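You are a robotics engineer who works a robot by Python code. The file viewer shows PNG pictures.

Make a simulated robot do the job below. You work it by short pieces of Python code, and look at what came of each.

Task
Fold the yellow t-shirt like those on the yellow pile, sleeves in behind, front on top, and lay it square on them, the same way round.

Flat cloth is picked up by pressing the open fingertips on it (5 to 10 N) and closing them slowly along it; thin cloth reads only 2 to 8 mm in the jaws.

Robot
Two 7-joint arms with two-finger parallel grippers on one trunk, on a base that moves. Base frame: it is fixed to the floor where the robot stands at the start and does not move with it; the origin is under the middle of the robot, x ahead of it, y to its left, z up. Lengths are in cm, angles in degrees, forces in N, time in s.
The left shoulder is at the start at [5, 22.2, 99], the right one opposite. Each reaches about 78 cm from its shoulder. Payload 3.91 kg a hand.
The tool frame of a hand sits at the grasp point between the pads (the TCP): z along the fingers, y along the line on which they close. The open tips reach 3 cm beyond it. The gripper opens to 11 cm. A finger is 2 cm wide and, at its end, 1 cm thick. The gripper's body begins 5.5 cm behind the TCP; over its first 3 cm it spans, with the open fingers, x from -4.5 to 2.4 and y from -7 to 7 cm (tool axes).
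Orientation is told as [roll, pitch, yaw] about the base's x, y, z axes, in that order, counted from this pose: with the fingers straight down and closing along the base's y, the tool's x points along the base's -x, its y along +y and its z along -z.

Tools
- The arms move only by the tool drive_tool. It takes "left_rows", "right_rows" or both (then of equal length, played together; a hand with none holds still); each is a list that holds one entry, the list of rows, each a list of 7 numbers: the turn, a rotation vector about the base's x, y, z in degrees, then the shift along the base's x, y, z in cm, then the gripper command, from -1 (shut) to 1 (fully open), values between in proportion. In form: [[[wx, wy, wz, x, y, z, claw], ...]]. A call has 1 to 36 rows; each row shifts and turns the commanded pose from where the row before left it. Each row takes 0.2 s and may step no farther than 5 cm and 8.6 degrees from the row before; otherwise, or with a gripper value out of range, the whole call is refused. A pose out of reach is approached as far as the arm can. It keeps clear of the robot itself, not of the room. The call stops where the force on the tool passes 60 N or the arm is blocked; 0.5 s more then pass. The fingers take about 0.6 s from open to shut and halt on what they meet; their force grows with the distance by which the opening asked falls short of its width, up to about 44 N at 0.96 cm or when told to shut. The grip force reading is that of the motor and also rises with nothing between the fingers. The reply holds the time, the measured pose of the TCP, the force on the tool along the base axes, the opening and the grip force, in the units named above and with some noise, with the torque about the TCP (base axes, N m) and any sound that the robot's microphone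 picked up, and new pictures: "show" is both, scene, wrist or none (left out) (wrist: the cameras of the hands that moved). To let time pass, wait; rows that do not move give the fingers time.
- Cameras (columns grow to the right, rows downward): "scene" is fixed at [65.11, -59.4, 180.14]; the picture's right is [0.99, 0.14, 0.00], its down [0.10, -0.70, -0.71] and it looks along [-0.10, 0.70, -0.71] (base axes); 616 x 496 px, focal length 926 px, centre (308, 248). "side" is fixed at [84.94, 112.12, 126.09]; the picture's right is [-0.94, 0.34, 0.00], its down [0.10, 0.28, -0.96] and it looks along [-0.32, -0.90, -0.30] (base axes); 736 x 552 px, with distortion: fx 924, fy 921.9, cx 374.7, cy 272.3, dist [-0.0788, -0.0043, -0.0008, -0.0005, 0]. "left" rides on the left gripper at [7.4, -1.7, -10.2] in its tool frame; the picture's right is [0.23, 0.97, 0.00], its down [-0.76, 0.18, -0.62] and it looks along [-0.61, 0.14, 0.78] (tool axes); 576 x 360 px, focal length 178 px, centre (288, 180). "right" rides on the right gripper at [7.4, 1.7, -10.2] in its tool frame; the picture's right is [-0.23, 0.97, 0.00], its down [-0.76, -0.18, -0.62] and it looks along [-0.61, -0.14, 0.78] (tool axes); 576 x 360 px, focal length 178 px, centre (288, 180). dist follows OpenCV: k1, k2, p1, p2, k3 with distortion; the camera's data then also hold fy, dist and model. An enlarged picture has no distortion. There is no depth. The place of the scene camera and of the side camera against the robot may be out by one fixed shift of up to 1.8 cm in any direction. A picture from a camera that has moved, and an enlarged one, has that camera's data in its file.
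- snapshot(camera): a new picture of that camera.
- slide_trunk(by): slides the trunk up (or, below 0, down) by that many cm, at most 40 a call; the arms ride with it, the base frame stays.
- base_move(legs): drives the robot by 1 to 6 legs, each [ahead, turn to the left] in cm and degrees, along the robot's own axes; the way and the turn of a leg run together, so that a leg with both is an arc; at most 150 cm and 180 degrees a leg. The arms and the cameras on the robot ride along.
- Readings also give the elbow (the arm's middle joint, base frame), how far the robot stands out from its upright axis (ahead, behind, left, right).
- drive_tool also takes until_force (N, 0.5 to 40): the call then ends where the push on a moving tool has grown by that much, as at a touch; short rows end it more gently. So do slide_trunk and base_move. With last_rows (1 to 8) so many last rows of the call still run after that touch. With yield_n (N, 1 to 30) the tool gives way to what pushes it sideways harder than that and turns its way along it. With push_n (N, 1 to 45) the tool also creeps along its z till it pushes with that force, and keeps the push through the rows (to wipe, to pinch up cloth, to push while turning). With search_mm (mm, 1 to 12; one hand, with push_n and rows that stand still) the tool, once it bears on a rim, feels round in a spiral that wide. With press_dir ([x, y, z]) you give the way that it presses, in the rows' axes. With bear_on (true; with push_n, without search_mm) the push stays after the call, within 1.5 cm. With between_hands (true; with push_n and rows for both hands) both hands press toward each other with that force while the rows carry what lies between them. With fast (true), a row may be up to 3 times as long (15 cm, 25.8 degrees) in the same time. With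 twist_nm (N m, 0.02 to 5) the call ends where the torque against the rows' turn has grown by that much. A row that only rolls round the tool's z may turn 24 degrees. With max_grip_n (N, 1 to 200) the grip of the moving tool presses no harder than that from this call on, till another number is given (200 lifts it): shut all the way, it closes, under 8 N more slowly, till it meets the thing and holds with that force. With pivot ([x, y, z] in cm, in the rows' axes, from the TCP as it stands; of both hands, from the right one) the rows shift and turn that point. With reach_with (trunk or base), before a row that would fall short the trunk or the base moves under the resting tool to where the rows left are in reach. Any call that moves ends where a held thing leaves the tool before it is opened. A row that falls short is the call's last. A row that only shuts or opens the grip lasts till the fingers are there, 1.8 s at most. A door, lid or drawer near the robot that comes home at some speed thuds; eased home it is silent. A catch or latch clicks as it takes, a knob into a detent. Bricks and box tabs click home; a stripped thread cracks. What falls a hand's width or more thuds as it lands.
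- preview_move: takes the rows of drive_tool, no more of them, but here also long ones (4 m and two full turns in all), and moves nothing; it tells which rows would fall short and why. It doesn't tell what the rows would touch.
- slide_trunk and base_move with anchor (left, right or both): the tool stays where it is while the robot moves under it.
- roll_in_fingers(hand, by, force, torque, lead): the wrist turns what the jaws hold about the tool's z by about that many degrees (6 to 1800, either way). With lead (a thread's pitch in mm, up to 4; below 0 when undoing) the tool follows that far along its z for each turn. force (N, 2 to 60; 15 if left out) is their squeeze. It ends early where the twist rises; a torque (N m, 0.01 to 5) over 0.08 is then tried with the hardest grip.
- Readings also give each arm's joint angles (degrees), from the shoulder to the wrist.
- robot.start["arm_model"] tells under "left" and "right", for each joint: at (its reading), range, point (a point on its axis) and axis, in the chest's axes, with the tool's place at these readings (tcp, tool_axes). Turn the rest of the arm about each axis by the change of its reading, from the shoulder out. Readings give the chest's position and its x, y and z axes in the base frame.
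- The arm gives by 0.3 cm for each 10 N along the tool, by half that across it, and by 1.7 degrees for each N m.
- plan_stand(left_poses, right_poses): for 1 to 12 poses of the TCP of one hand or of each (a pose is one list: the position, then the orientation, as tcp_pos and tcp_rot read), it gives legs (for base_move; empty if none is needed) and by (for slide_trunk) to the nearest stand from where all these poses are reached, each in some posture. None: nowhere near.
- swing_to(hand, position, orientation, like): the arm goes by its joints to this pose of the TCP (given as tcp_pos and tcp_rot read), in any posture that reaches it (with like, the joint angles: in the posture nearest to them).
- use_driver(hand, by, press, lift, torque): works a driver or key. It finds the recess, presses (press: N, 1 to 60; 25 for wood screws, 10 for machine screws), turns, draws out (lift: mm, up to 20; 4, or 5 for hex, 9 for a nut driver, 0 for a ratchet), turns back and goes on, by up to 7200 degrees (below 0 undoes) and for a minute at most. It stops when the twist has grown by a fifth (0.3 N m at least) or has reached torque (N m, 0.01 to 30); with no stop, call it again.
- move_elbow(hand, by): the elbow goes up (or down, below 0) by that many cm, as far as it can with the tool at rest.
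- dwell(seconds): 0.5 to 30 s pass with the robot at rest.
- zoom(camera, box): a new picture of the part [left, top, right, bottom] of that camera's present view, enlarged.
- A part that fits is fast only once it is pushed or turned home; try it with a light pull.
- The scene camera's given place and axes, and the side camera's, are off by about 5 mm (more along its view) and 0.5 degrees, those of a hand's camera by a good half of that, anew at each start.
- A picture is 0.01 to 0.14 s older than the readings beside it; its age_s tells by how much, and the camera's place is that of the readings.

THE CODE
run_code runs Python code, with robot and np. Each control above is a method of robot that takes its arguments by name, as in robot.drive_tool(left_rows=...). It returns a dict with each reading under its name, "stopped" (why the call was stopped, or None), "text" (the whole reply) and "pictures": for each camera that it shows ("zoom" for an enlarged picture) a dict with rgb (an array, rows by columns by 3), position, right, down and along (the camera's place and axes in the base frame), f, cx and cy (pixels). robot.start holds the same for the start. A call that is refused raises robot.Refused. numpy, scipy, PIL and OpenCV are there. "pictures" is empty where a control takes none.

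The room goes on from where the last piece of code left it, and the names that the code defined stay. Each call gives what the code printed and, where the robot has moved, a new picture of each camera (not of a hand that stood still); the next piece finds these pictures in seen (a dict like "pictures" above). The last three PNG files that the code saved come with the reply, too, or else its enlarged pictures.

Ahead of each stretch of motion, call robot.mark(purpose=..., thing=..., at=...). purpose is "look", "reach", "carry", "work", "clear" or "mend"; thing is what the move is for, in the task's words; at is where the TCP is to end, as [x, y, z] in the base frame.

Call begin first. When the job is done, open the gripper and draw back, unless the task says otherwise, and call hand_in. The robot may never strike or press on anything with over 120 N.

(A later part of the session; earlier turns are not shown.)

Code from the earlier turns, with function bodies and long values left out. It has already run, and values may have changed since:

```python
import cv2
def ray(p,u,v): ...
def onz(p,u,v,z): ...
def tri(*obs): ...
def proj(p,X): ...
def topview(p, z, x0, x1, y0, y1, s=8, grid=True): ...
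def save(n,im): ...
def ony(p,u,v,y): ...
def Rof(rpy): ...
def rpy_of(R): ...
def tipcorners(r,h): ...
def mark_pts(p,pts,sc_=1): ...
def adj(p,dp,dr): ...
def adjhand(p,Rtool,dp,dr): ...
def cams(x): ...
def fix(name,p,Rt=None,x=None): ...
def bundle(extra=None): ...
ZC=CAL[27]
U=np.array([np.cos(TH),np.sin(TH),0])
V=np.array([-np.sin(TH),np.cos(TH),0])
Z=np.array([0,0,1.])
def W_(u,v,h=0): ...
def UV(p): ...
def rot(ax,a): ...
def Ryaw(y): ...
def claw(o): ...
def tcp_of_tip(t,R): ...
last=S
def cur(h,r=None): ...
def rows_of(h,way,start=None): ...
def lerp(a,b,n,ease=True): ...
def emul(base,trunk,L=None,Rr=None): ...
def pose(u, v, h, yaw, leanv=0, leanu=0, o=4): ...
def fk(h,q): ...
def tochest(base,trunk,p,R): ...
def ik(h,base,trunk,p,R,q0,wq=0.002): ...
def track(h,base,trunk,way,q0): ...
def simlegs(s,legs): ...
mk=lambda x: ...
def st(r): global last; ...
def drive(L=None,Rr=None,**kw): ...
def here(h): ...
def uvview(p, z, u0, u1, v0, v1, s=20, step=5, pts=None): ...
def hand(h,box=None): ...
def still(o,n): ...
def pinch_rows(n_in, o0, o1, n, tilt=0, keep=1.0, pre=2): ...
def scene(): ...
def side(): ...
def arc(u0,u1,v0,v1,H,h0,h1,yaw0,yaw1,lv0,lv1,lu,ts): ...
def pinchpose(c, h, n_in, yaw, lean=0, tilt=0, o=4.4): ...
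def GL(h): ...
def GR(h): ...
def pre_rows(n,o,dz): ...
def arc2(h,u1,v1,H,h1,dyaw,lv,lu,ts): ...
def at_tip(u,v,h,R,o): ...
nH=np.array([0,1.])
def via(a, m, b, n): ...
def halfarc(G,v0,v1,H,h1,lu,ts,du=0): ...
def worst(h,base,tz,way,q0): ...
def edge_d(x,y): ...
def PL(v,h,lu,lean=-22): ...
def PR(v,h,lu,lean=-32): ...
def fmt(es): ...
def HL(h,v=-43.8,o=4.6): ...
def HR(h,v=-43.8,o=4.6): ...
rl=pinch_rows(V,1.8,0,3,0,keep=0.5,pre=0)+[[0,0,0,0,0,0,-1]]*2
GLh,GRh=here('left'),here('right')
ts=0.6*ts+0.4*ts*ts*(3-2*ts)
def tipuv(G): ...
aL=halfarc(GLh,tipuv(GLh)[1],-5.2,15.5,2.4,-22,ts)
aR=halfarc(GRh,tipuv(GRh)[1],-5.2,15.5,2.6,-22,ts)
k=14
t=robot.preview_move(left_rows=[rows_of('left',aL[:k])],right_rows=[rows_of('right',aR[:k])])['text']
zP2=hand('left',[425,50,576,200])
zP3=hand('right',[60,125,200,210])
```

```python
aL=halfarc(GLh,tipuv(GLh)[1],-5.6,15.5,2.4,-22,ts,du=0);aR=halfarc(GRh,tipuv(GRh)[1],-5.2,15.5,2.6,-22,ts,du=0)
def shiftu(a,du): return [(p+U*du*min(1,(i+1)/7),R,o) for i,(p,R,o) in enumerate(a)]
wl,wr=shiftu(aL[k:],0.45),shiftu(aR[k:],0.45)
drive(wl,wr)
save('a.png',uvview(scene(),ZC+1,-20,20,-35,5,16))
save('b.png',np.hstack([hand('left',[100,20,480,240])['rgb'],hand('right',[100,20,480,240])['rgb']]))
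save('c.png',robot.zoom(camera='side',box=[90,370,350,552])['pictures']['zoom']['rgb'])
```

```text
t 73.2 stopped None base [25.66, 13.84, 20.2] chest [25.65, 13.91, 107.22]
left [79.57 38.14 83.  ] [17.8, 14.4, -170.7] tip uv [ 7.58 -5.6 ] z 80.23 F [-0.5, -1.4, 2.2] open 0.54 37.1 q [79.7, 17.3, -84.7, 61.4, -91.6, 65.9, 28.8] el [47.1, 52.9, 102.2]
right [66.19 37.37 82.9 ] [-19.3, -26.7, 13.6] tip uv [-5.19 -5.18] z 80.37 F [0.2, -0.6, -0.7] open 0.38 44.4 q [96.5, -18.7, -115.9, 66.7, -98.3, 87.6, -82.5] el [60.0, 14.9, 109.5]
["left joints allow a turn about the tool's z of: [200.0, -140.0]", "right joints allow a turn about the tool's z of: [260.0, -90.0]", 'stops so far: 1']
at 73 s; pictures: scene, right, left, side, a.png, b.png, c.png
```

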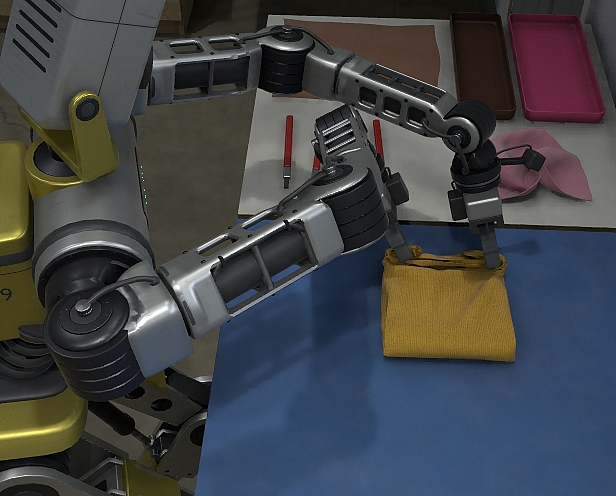

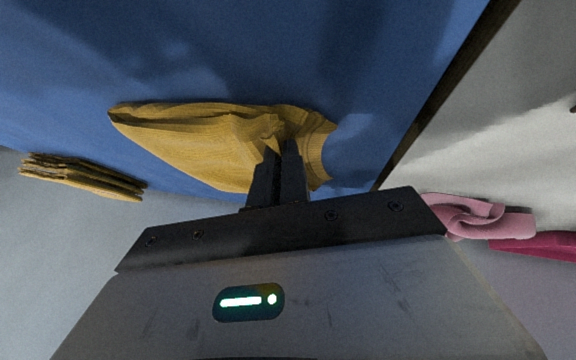

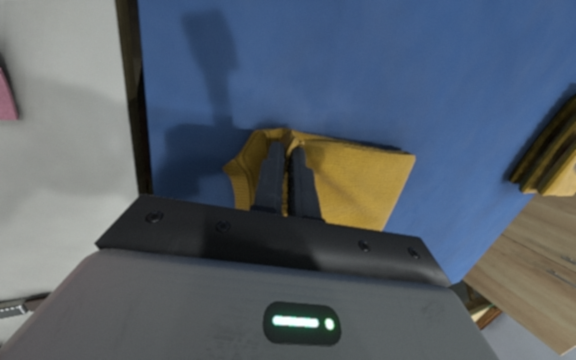

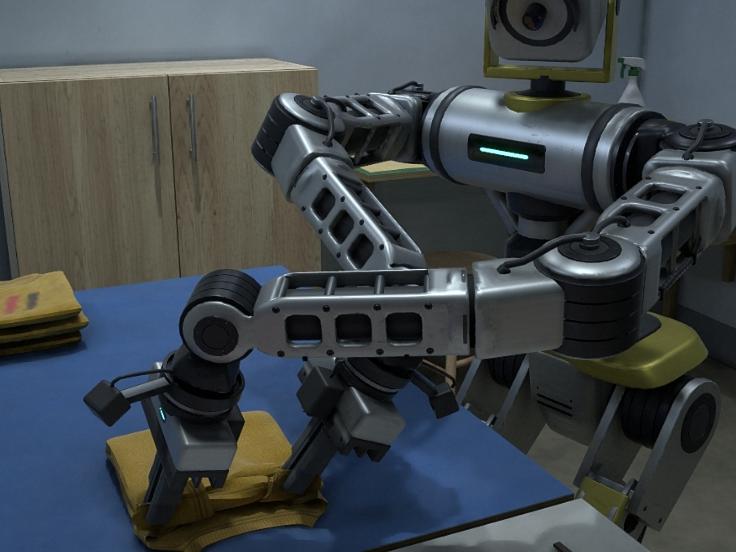

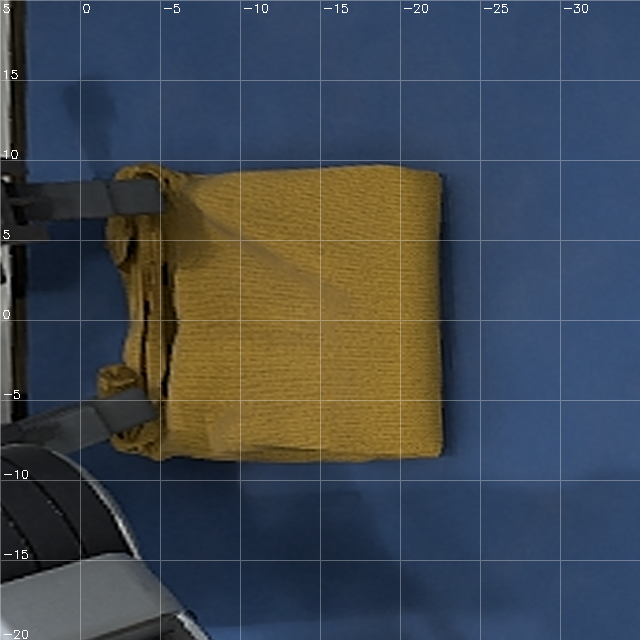

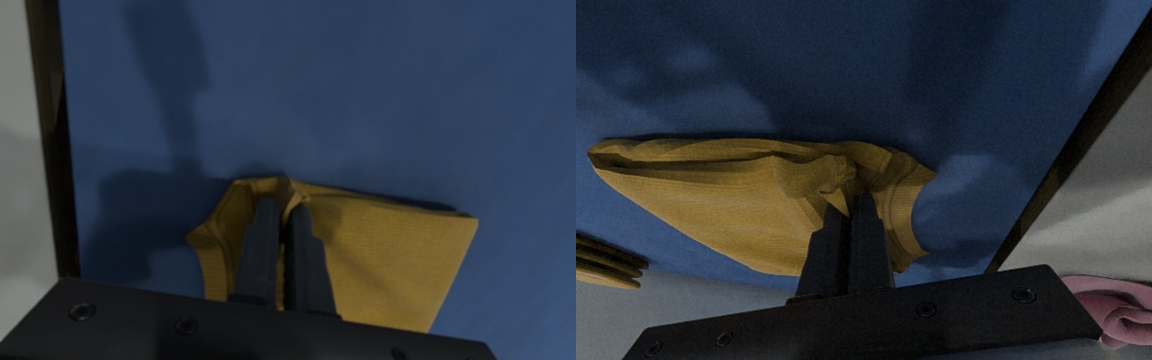

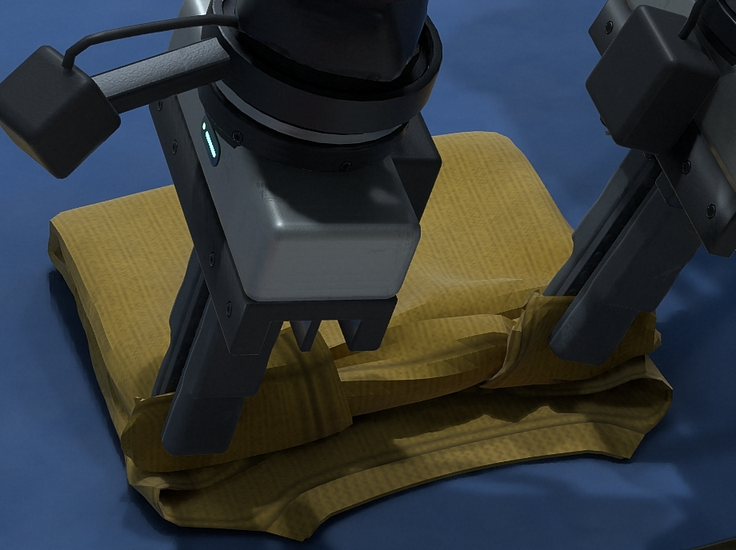

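```python
zs=fix('side',robot.zoom(camera='side',box=[90,370,350,552])['pictures']['zoom'])
for n,u,v,z in[('near neck tip',628,458,78.3),('near shoulder',673,400,78.6),('far neck tip',305,540,78.3),('far shoulder',128,487,78.6),('far collar junction',250,522,78.3),('near junction',642,433,78.3)]: print(n,UV(onz(zs,u,v,z)))
nC=np.array([0,-1.])
def CL(vin,o,h,tilt=10,lean=18,u=7.4): return pinchpose((u,vin+o/2),h,nC,180,lean,tilt,o)
def CR(vin,o,h,tilt=10,lean=27,u=-5.7): return pinchpose((u,vin+o/2),h,nC,0,lean,tilt,o)
print(CL(-5.8,0.5,2.4,17,15)[1][:,2],cur('left')[1][:,2],CR(-5.4,0.4,2.6,17)[1][:,2],cur('right')[1][:,2])
wl=[CL(-5.7,1.5,2.5,16,15.5,7.55),CL(-5.5,2.6,2.6,14.5,16,7.5),CL(-5.3,3.6,2.7,13,17,7.5),CL(-5.2,4.5,2.8,11.5,17.5),CL(-5.4,5.0,3.0,10),CL(-5.9,5.3,3.0,10),CL(-6.2,5.3,2.7,10)]
wr=[CR(-5.2,1.5,2.7,16,27,-5.3),CR(-5.0,2.7,2.8,14.5,27,-5.4),CR(-4.8,3.9,2.9,13,27,-5.5),CR(-4.7,4.9,3.0,11.5),CR(-4.8,5.6,3.2,10),CR(-5.2,6,3.2,10),CR(-5.5,6,2.9,10)]
t=robot.preview_move(left_rows=[rows_of('left',wl+[CL(-6.2,5.3,0.8)])],right_rows=[rows_of('right',wr+[CR(-5.5,6,0.9)])])['text'];print(t)
if t.startswith('every'):
    robot.mark(purpose='reach',thing='shoulders and hem of the folded yellow t-shirt',at=[float(x) for x in CL(-6.2,5.3,0.9)[0]])
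    drive(wl,wr)
    save('a.png',uvview(scene(),ZC+1,-20,20,-35,5,16))
    save('b.png',np.hstack([hand('left',[170,70,410,220])['rgb'],hand('right',[170,70,410,220])['rgb']]))
    save('c.png',robot.zoom(camera='side',box=[90,370,350,552])['pictures']['zoom']['rgb'])
```

```text
near neck tip [-5.61 -0.51]
near shoulder [-8.09 -2.69]
far neck tip [ 5.12 -0.47]
far shoulder [ 9.63 -5.19]
far collar junction [ 6.45 -2.13]
near junction [-6.57 -1.69]
[ 0.28 -0.26 -0.92] [ 0.28 -0.26 -0.92] [ 0.47 -0.22 -0.85] [ 0.49 -0.22 -0.84]
every row is in reach
t 75.3 stopped None base [25.66, 13.84, 20.2] chest [25.66, 13.92, 107.2]
left [79.12 39.83 83.27] [10.7, 17.5, -172.2] tip uv [ 7.4  -3.53] z 80.46 F [0.3, -0.1, 1.6] open 5.35 0.1 q [81.8, 19.4, -88.0, 66.6, -97.9, 65.9, 33.5] el [46.6, 53.8, 103.2]
right [65.58 39.66 83.42] [-11.3, -26.5, 9.8] tip uv [-5.66 -2.53] z 80.79 F [-0.9, -0.4, -1.0] open 5.98 0.0 q [96.6, -18.6, -113.4, 66.4, -99.1, 83.4, -80.1] el [60.0, 14.8, 109.6]
["left joints allow a turn about the tool's z of: [200.0, -140.0]", "right joints allow a turn about the tool's z of: [140.0, -90.0]", 'stops so far: 1']
at 75 s; pictures: scene, right, left, side, a.png, b.png, c.png
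```

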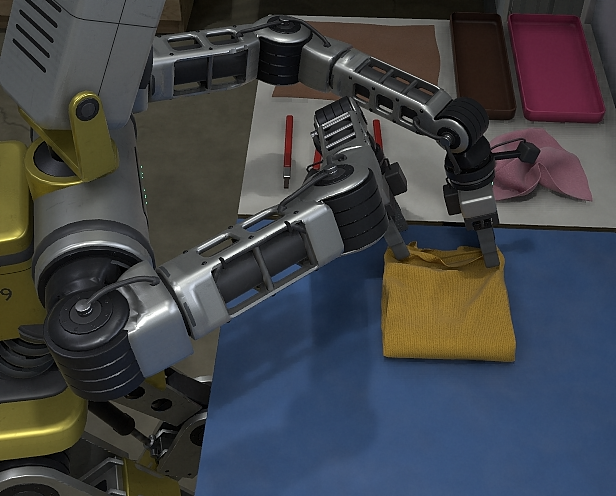

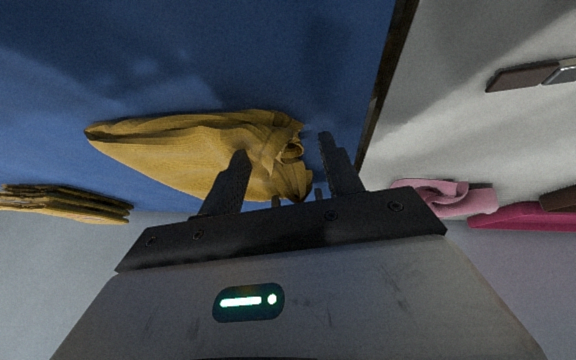

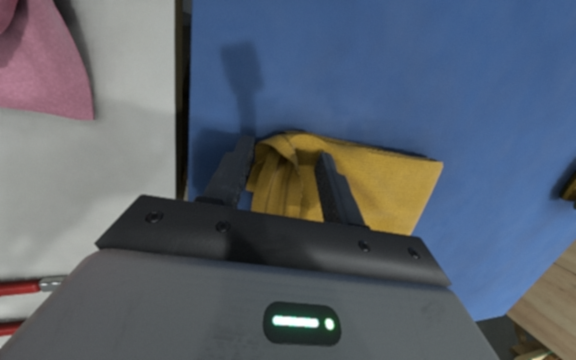

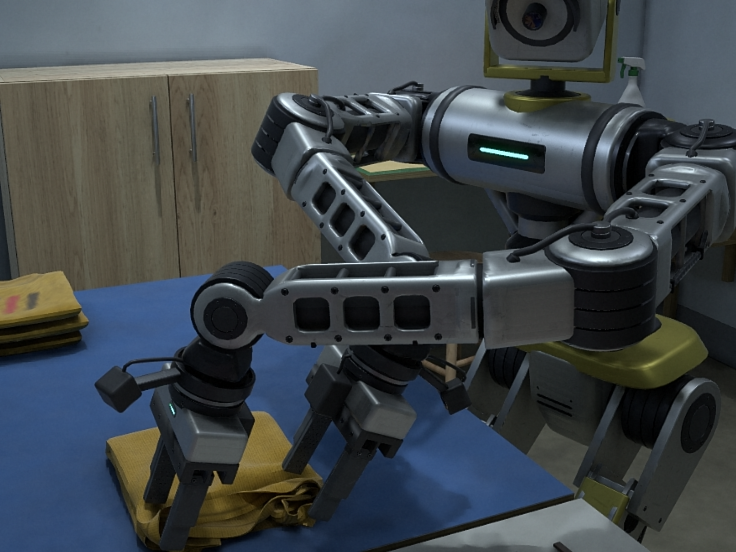

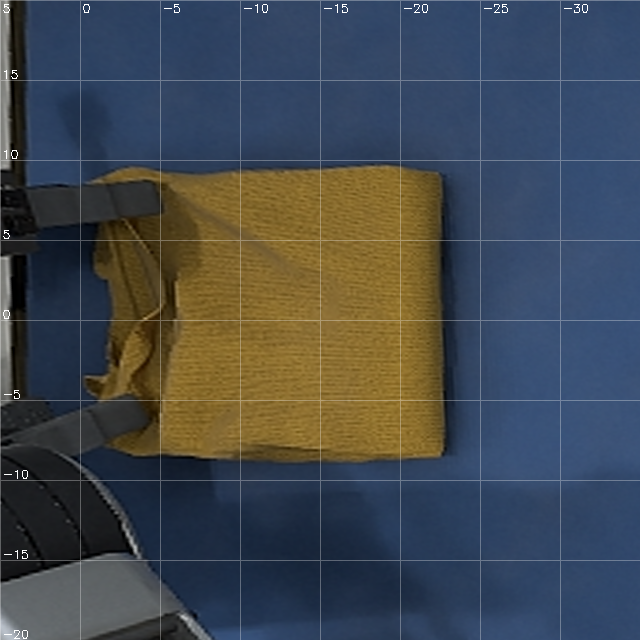

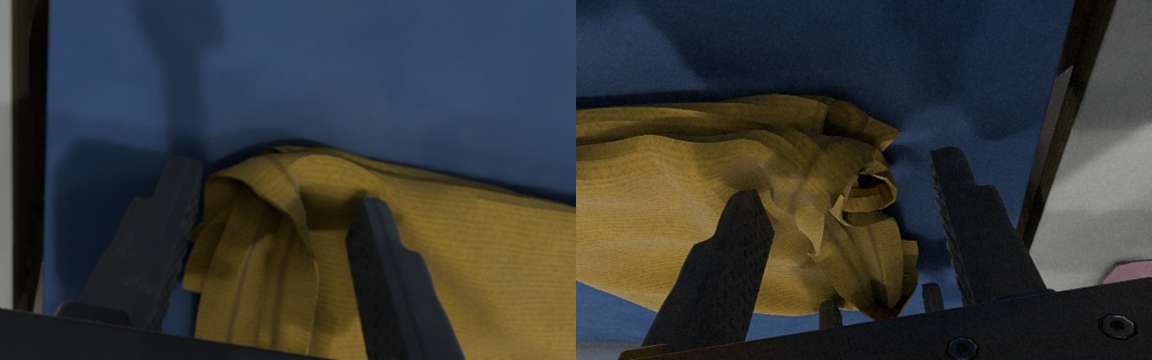

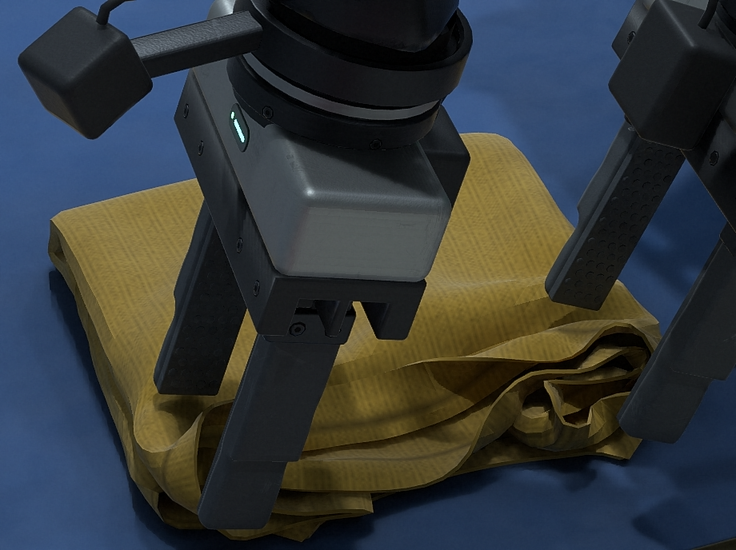

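```python
wl=[CL(-6.2,6.1,2.6),CL(-6.2,6.1,2.1),CL(-6.2,6.1,1.6),CL(-6.2,6.1,1.35)]
wr=[CR(-5.5,6.2,2.7),CR(-5.5,6.2,2.3),CR(-5.5,6.2,1.8,u=-5.9),CR(-5.5,6.2,1.55,u=-6.0)]
drive(wl,wr)
st(robot.drive_tool(left_rows=still(6.1,6),right_rows=still(6.2,6),push_n=8))
for h in('left','right'):
    c=np.array(tipcorners(last,h));print(h,[ (UV(x).round(1).tolist(),round(x[2],2)) for x in c])
save('b.png',np.hstack([hand('left',[170,70,410,220])['rgb'],hand('right',[170,70,410,220])['rgb']]))
save('c.png',robot.zoom(camera='side',box=[90,370,350,552])['pictures']['zoom']['rgb'])
```

```text
t 76.5 stopped None base [25.66, 13.84, 20.2] chest [25.67, 13.92, 107.2]
left [79.08 40.21 81.93] [10.7, 17.5, -171.6] tip uv [ 7.4  -3.14] z 79.12 F [-1.5, -1.6, 1.0] open 6.14 0.1 q [80.6, 19.6, -88.4, 66.0, -98.6, 64.6, 33.5] el [46.5, 53.9, 102.5]
right [65.23 39.73 81.91] [-11.3, -26.5, 9.8] tip uv [-6.   -2.43] z 79.28 F [-1.4, -1.6, -0.8] open 6.28 0.0 q [94.9, -19.4, -114.6, 65.7, -99.9, 82.5, -79.2] el [59.8, 15.2, 108.7]
["left joints allow a turn about the tool's z of: [200.0, -140.0]", "right joints allow a turn about the tool's z of: [270.0, -90.0]", 'stops so far: 1']
t 78.2 stopped None base [25.65, 13.84, 20.2] chest [25.54, 13.86, 107.21]
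left [79.18 40.16 81.8 ] [10.0, 17.6, -171.7] tip uv [ 7.5  -3.17] z 78.98 F [-4.3, 0.0, 5.7] open 6.16 0.4 q [80.5, 18.9, -88.8, 65.3, -99.1, 64.6, 33.6] el [46.7, 53.6, 102.5]
right [65.42 39.72 81.64] [-10.6, -26.7, 9.7] tip uv [-5.8  -2.42] z 79.01 F [-4.7, -2.6, 8.3] open 6.25 0.0 q [94.5, -19.0, -114.9, 65.8, -100.6, 81.5, -79.1] el [59.9, 15.0, 108.5]
["left joints allow a turn about the tool's z of: [200.0, -140.0]", "right joints allow a turn about the tool's z of: [260.0, -90.0]", 'stops so far: 1']
left [([6.5, -0.2], np.float64(78.17)), ([8.4, -0.1], np.float64(78.78)), ([6.5, 0.8], np.float64(78.01)), ([8.4, 0.9], np.float64(78.61)), ([6.6, -6.3], np.float64(79.19)), ([8.5, -6.1], np.float64(79.8)), ([6.6, -7.2], np.float64(79.36)), ([8.5, -7.1], np.float64(79.96))]
right [([-4.9, -5.4], np.float64(79.97)), ([-6.7, -5.6], np.float64(79.07)), ([-4.9, -6.4], np.float64(80.13)), ([-6.7, -6.6], np.float64(79.23)), ([-4.9, 0.7], np.float64(78.94)), ([-6.7, 0.6], np.float64(78.04)), ([-4.9, 1.7], np.float64(78.78)), ([-6.7, 1.6], np.float64(77.88))]
at 78 s; pictures: scene, right, left, side, b.png, c.png
```

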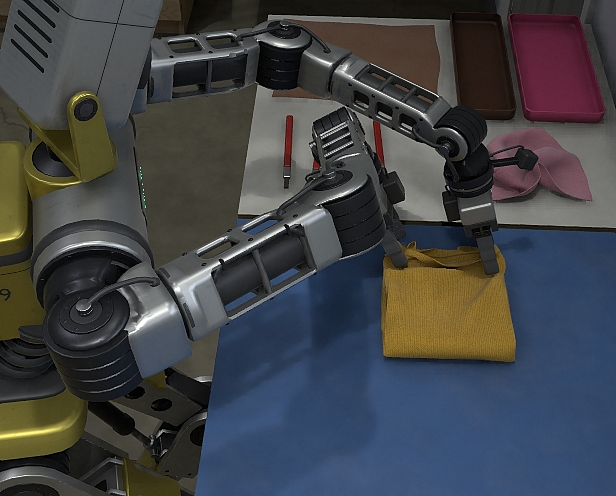

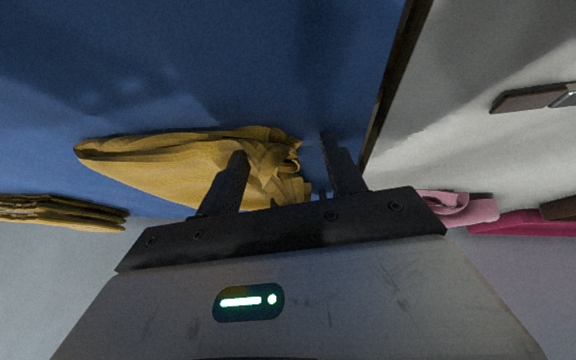

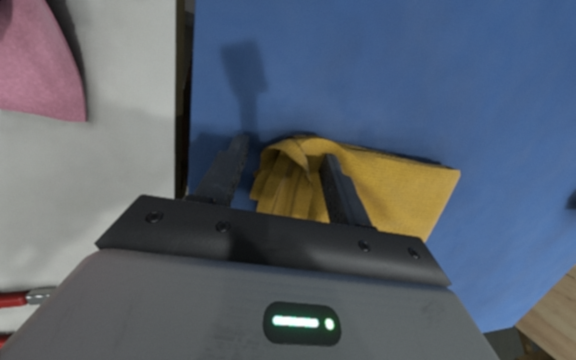

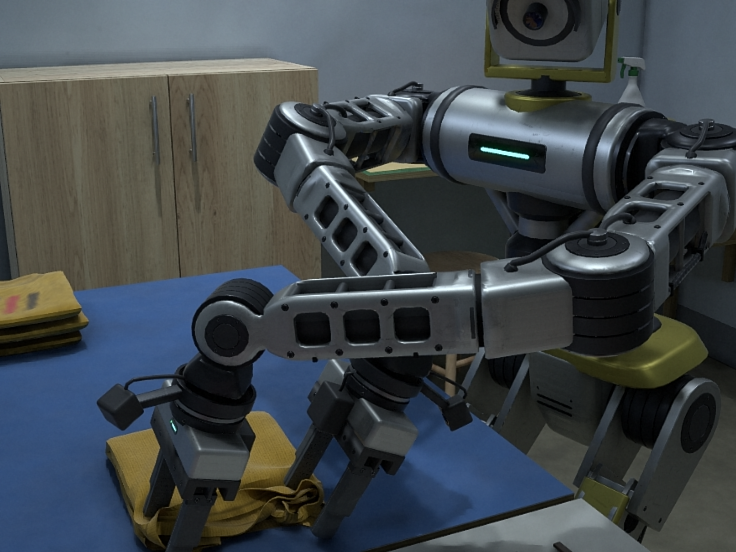

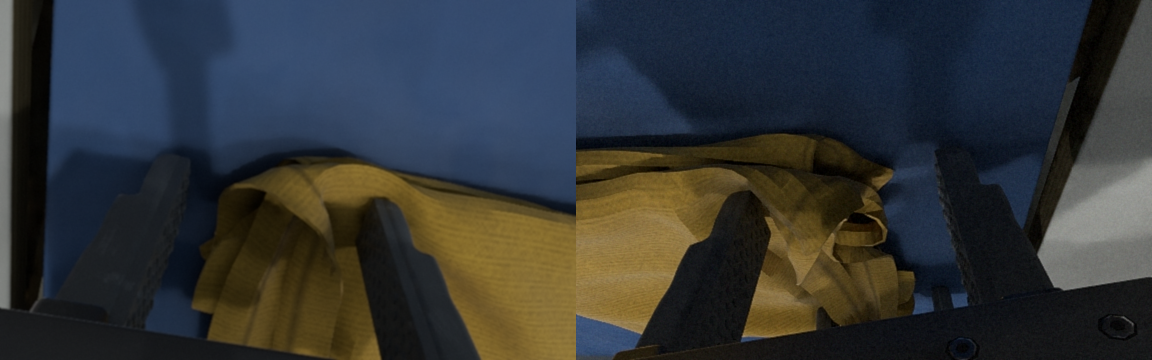

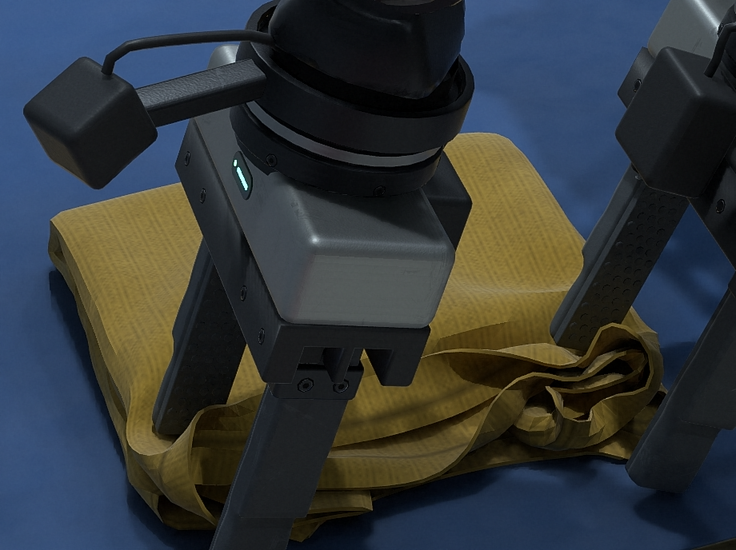

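```python
def close_way(h,os_,tilts,dzs):
    p0,R0_=cur(h);o0=last[h+'_opening'];y=R0_[:,1];s=-np.sign(y@V)  # s*y points to the inner (-v) finger
    pin=p0+3*R0_[:,2]+s*y*o0/2;out=[]
    for o,dt,dz in zip(os_,tilts,dzs):
        R=rot(U,-dt)@R0_;tip=pin+dz*Z-s*R[:,1]*o/2
        out.append((tcp_of_tip(tip,R),R,o))
    return out
os_=[5.75,5.3,4.9,4.5,4.1,3.7,3.3,2.9,2.5,2.1];tl=[0.4,1.0,1.7,2.6,3.7,5,6.3,7,7,7];dz=[-0.02,-0.04,-0.06,-0.08,-0.1,-0.11,-0.12,-0.14,-0.16,-0.18]
wl=close_way('left',os_,tl,dz);wr=close_way('right',os_,tl,dz)
for w in(wl,wr):
    print([round(min((p+R@np.array([sx,sy*(o/2+t),3]))[2] for sx in(-1,1) for sy in(-1,1) for t in(0,0.8)),2) for p,R,o in w])
t=robot.preview_move(left_rows=[rows_of('left',wl)],right_rows=[rows_of('right',wr)])['text'];print(t)
if t.startswith('every'):
    robot.mark(purpose='work',thing='pinch both halves of the folded yellow t-shirt',at=[float(x) for x in wl[-1][0]])
    drive(wl,wr)
    save('b.png',np.hstack([hand('left',[190,70,390,210])['rgb'],hand('right',[190,70,390,210])['rgb']]))
    save('c.png',robot.zoom(camera='side',box=[90,370,350,552])['pictures']['zoom']['rgb'])
```

```text
[np.float64(78.04), np.float64(78.04), np.float64(78.02), np.float64(78.0), np.float64(77.97), np.float64(77.96), np.float64(77.96), np.float64(78.01), np.float64(78.1), np.float64(78.2)]
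[np.float64(77.93), np.float64(77.92), np.float64(77.91), np.float64(77.89), np.float64(77.86), np.float64(77.84), np.float64(77.85), np.float64(77.89), np.float64(77.99), np.float64(78.08)]
every row is in reach
t 80.6 stopped None base [25.66, 13.83, 20.2] chest [25.59, 13.9, 107.0]
left [79.34 38.56 81.63] [17.3, 17.4, -169.6] tip uv [ 7.54 -5.11] z 78.90 F [-3.8, 1.9, 5.1] open 2.11 1.4 q [78.4, 19.4, -85.7, 65.3, -95.3, 62.0, 31.9] el [46.3, 53.8, 101.4]
right [65.66 37.99 81.47] [-18.7, -26.1, 13.0] tip uv [-5.7 -4.5] z 78.92 F [-1.1, 1.2, 5.0] open 2.09 0.4 q [93.7, -19.9, -115.4, 64.2, -99.9, 87.7, -82.6] el [59.6, 15.4, 107.9]
["left joints allow a turn about the tool's z of: [200.0, -140.0]", "right joints allow a turn about the tool's z of: [260.0, -90.0]", 'stops so far: 1']
at 82 s; pictures: scene, right, left, side, b.png, c.png
```

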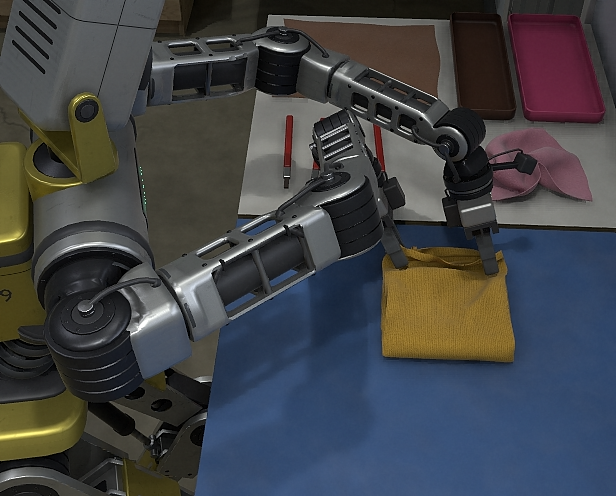

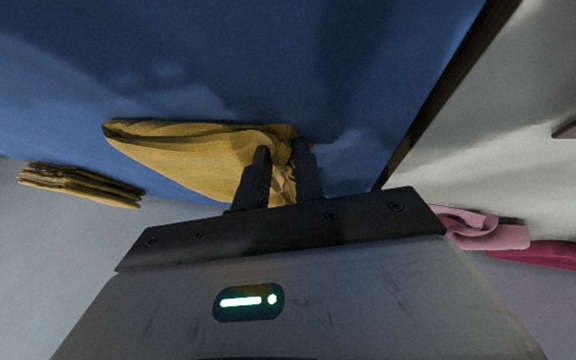

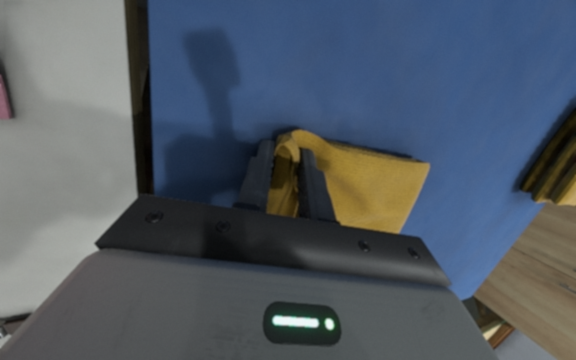

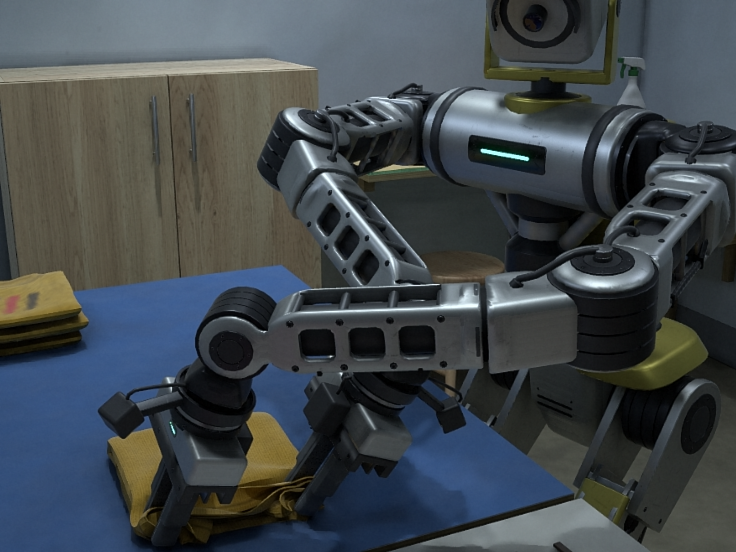

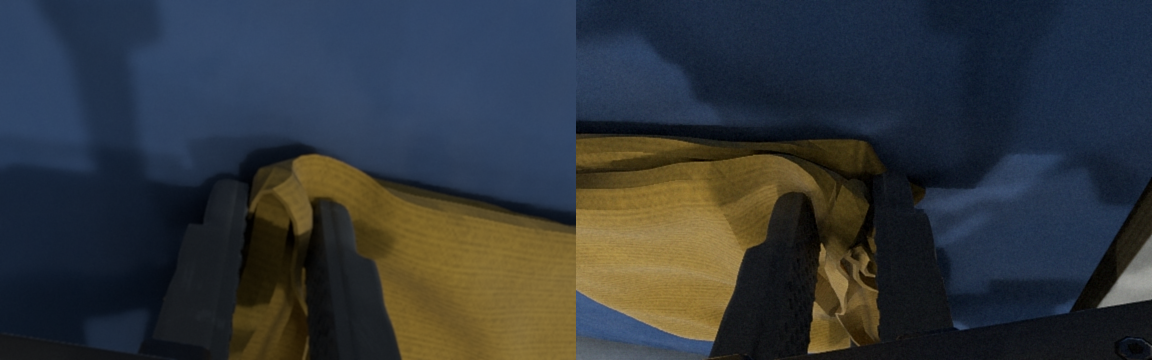

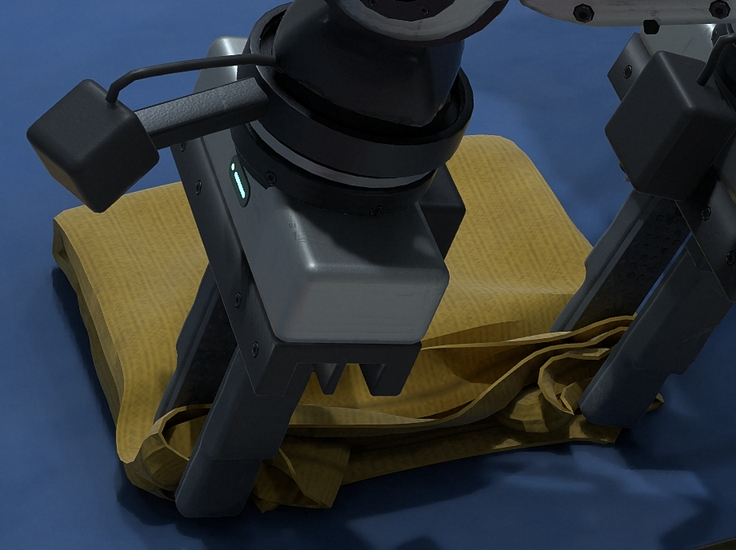

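```python
save('a.png',robot.zoom(camera='side',box=[240,455,340,530])['pictures']['zoom']['rgb'])
save('b.png',robot.zoom(camera='side',box=[120,477,220,552])['pictures']['zoom']['rgb'])
save('c.png',cv2.resize(np.clip(hand('right',[240,105,340,185])['rgb'].astype(float)*1.6,0,255).astype(np.uint8),None,fx=1.6,fy=1.6))
```

```text
at 85 s; pictures: a.png, b.png, c.png
```

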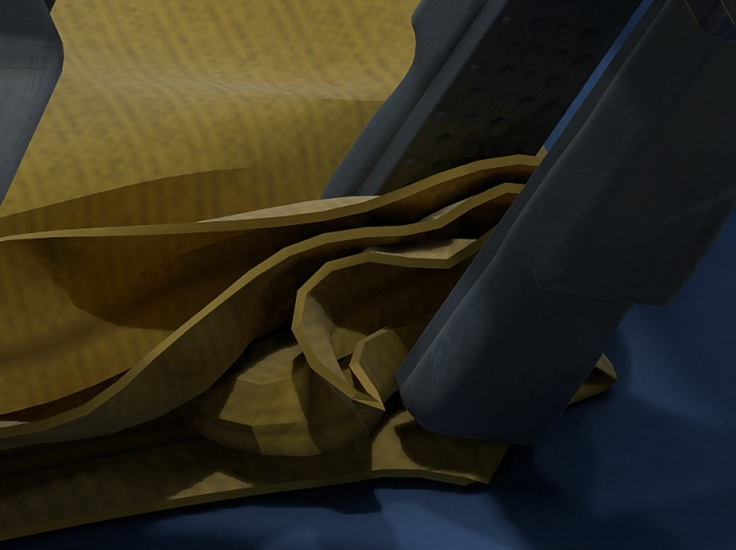

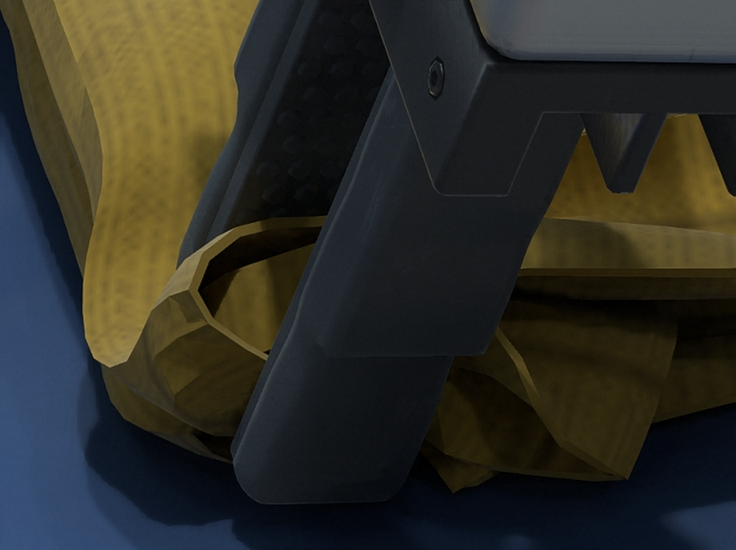

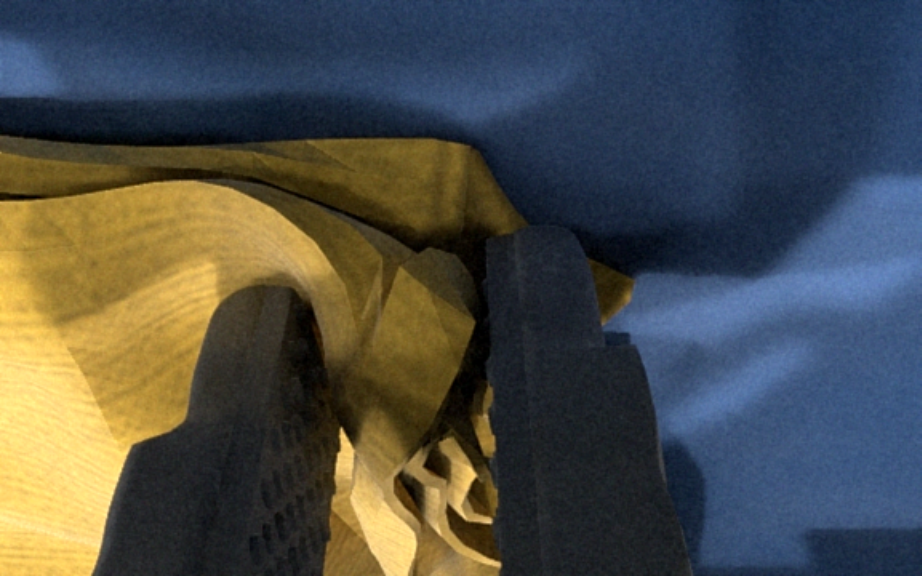

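```python
wl=close_way('left',[1.6,1.1,0.9],[0,0,0],[-0.08,-0.16,-0.2]);wr=close_way('right',[1.6,1.1,0.9],[0,0,0],[-0.1,-0.2,-0.24])
wl=wl[:2]+[(wl[2][0],wl[2][1],0)]*3;wr=wr[:2]+[(wr[2][0],wr[2][1],0)]*3
drive(wl,wr)
GL0,GR0=here('left'),here('right')
def peel(G,path):
    p0,R0_,_=G;tip=p0+3*R0_[:,2];out=[]
    for dv,dh,dl in path:
        R=rot(U,dl)@R0_;out.append((tcp_of_tip(tip+dv*V+dh*Z,R),R,0))
    return out
PATH=[(0,0.5,0),(-0.1,1.3,0.5),(-0.3,2.4,1),(-0.6,3.6,2),(-0.9,4.8,3),(-1.3,5.8,4)]
robot.mark(purpose='carry',thing='folded yellow t-shirt',at=[float(x) for x in W_(7.5,-22,28)])
drive(peel(GL0,PATH),peel(GR0,PATH))
save('b.png',np.hstack([hand('left',[190,50,430,210])['rgb'],hand('right',[150,50,390,210])['rgb']]))
save('c.png',robot.zoom(camera='side',box=[90,370,350,552])['pictures']['zoom']['rgb'])
```

```text
t 86.1 stopped None base [25.66, 13.84, 20.2] chest [25.58, 13.89, 107.0]
left [79.44 37.73 81.69] [17.8, 17.2, -169.7] tip uv [ 7.56 -5.97] z 78.96 F [-2.3, -1.1, 5.2] open 0.52 44.2 q [78.3, 18.6, -85.6, 65.1, -95.2, 61.8, 32.3] el [46.6, 53.4, 101.3]
right [65.77 37.35 81.52] [-18.8, -26.0, 13.1] tip uv [-5.65 -5.15] z 78.97 F [-0.9, -0.1, 6.9] open 0.47 44.2 q [94.2, -18.6, -115.3, 66.2, -99.8, 87.7, -82.1] el [60.1, 14.9, 108.2]
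["left joints allow a turn about the tool's z of: [200.0, -140.0]", "right joints allow a turn about the tool's z of: [260.0, -90.0]", 'stops so far: 1']
t 87.7 stopped None base [25.65, 13.84, 20.2] chest [25.67, 13.91, 107.01]
left [79.55 36.34 87.32] [13.6, 17.5, -170.8] tip uv [ 7.55 -7.17] z 84.54 F [-1.3, -1.5, -1.2] open 0.52 44.6 q [85.0, 16.8, -85.6, 67.8, -95.9, 68.9, 37.7] el [47.5, 52.8, 104.7]
right [65.91 35.86 87.08] [-14.4, -26.1, 11.4] tip uv [-5.65 -6.47] z 84.47 F [0.0, -1.0, -1.4] open 0.47 43.9 q [101.7, -11.3, -109.8, 77.6, -97.6, 88.9, -79.4] el [62.0, 11.8, 112.2]
["left joints allow a turn about the tool's z of: [210.0, -130.0]", "right joints allow a turn about the tool's z of: [260.0, -90.0]", 'stops so far: 1']
at 88 s; pictures: scene, right, left, side, b.png, c.png
```

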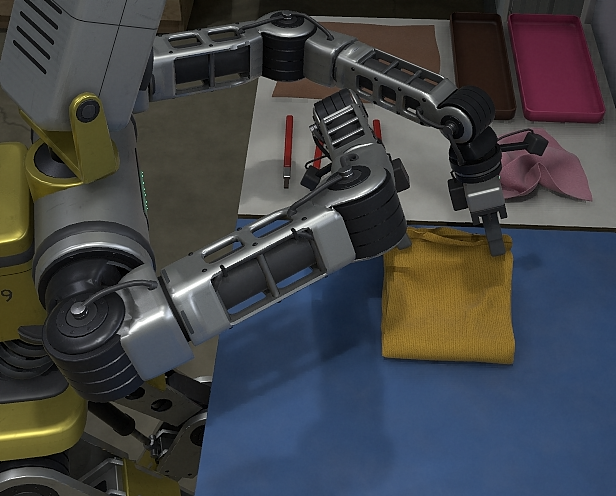

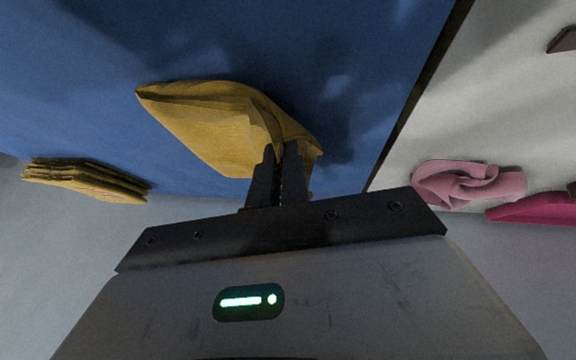

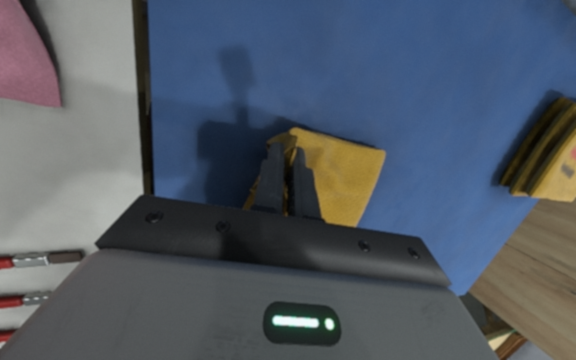

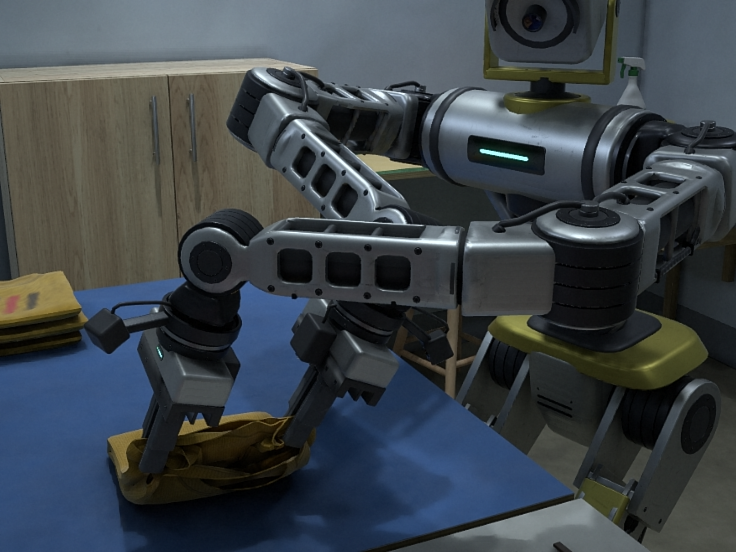

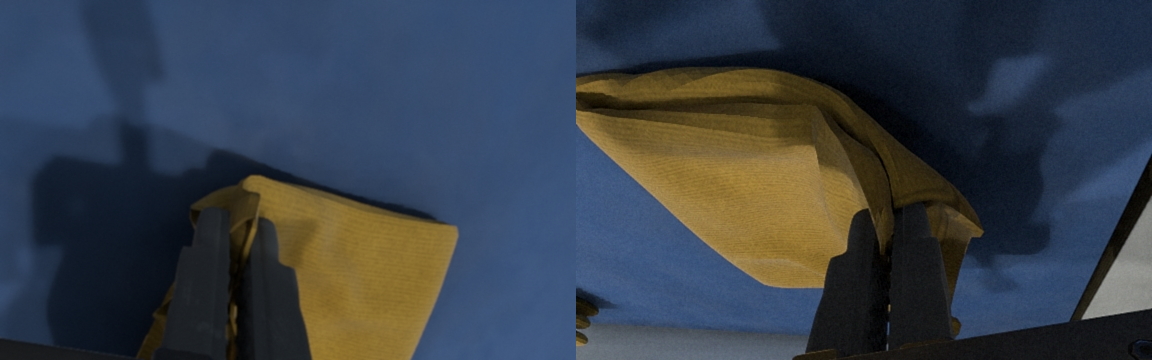

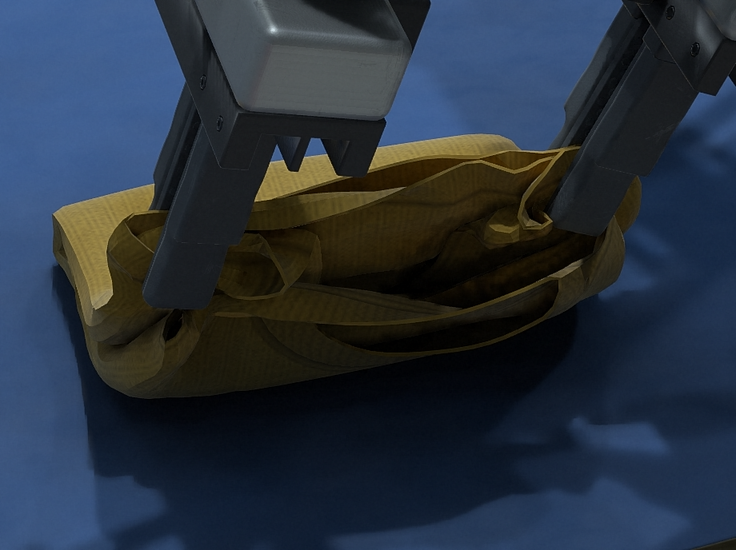

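```python
save('a.png',np.clip(robot.zoom(camera='side',box=[240,400,340,485])['pictures']['zoom']['rgb']*1.7,0,255).astype(np.uint8))
save('b.png',np.clip(robot.zoom(camera='side',box=[105,425,215,510])['pictures']['zoom']['rgb']*1.7,0,255).astype(np.uint8))
save('c.png',np.hstack([np.clip(hand('left',[240,105,340,185])['rgb']*1.4,0,255).astype(np.uint8),np.clip(hand('right',[235,95,335,175])['rgb']*1.7,0,255).astype(np.uint8)]))
```

```text
at 88 s; pictures: a.png, b.png, c.png
```

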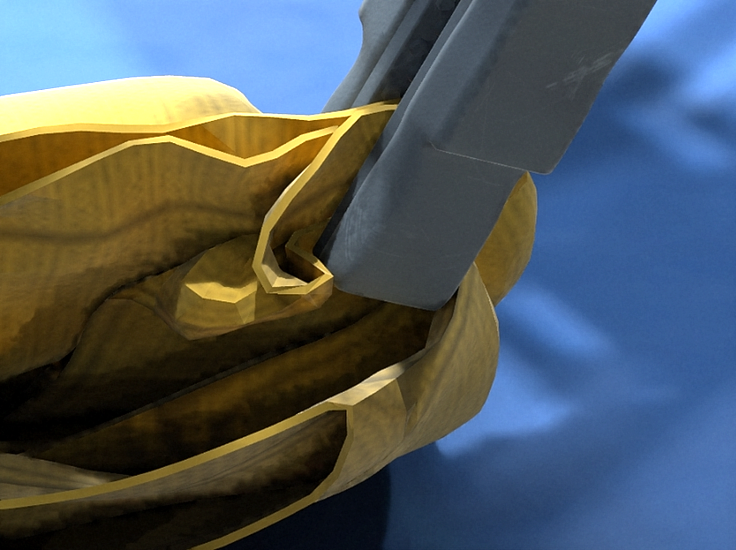

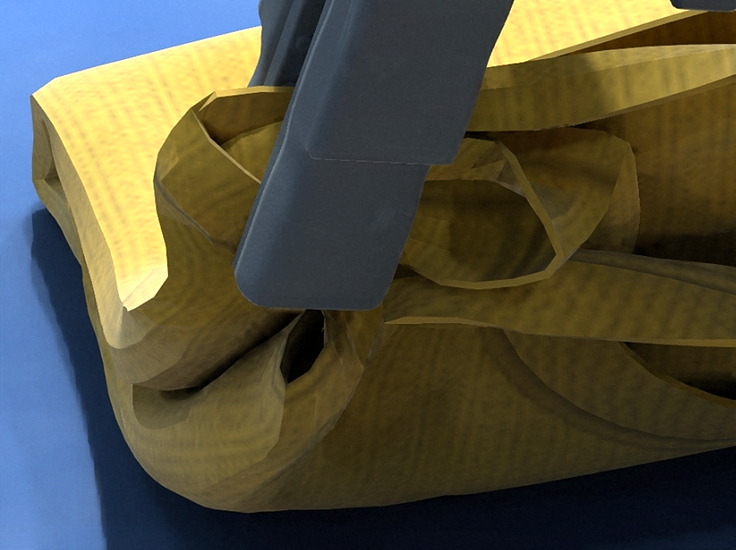

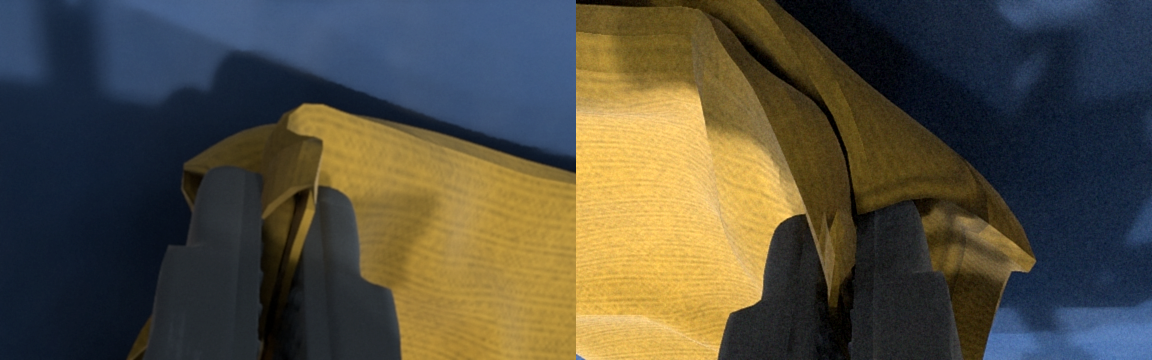

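```python
def KL(u,v,h,lu,lean): return pinchpose((u,v),h,nH,180,-lean,lu,0)
def KR(u,v,h,lu,lean): return pinchpose((u,v),h,nH,0,-lean,lu,0)
eL=KL(7.55,-8.6,27.5,18,26);eR=KR(-5.65,-7.9,27.5,18,31)
wl=via(here('left'),-2.5*V,eL,20);wr=via(here('right'),-2.5*V,eR,20)
wl=[(p,R,0) for p,R,o in wl];wr=[(p,R,0) for p,R,o in wr]
t=robot.preview_move(left_rows=[rows_of('left',wl)],right_rows=[rows_of('right',wr)])['text'];print(t)
Bn=simlegs(last['robot x, y, heading'],[[-8,-17]]);print(Bn)
print(fmt(worst('left',Bn,107,[eL],last['left_joint angles'])[0]),fmt(worst('right',Bn,107,[eR],last['right_joint angles'])[0]))
if t.startswith('every'):
    drive(wl,wr)
    save('c.png',robot.zoom(camera='side',box=[40,230,400,520])['pictures']['zoom']['rgb'])
```

```text
every row is in reach
[17.84 12.22  3.2 ]
0.0/17/57 0.0/-11/63
t 92.8 stopped None base [25.66, 13.84, 20.2] chest [25.67, 13.92, 107.22]
left [ 79.45  33.43 107.8 ] [-19.8, 24.6, 176.4] tip uv [ 7.59 -8.6 ] z 105.23 F [-1.1, -1.6, -0.9] open 0.49 44.4 q [118.2, 0.3, -101.8, 60.9, -90.2, 86.3, 39.1] el [48.1, 44.0, 120.9]
right [ 65.96  33.05 107.64] [20.5, -29.4, -6.0] tip uv [-5.64 -7.91] z 105.19 F [-0.4, -0.1, -1.8] open 0.45 43.9 q [118.7, 12.6, -89.6, 100.1, -95.7, 83.7, -69.8] el [63.9, -0.5, 121.4]
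["left joints allow a turn about the tool's z of: [210.0, -130.0]", "right joints allow a turn about the tool's z of: [50.0, -100.0]", 'stops so far: 1']
at 93 s; pictures: scene, right, left, side, c.png
```

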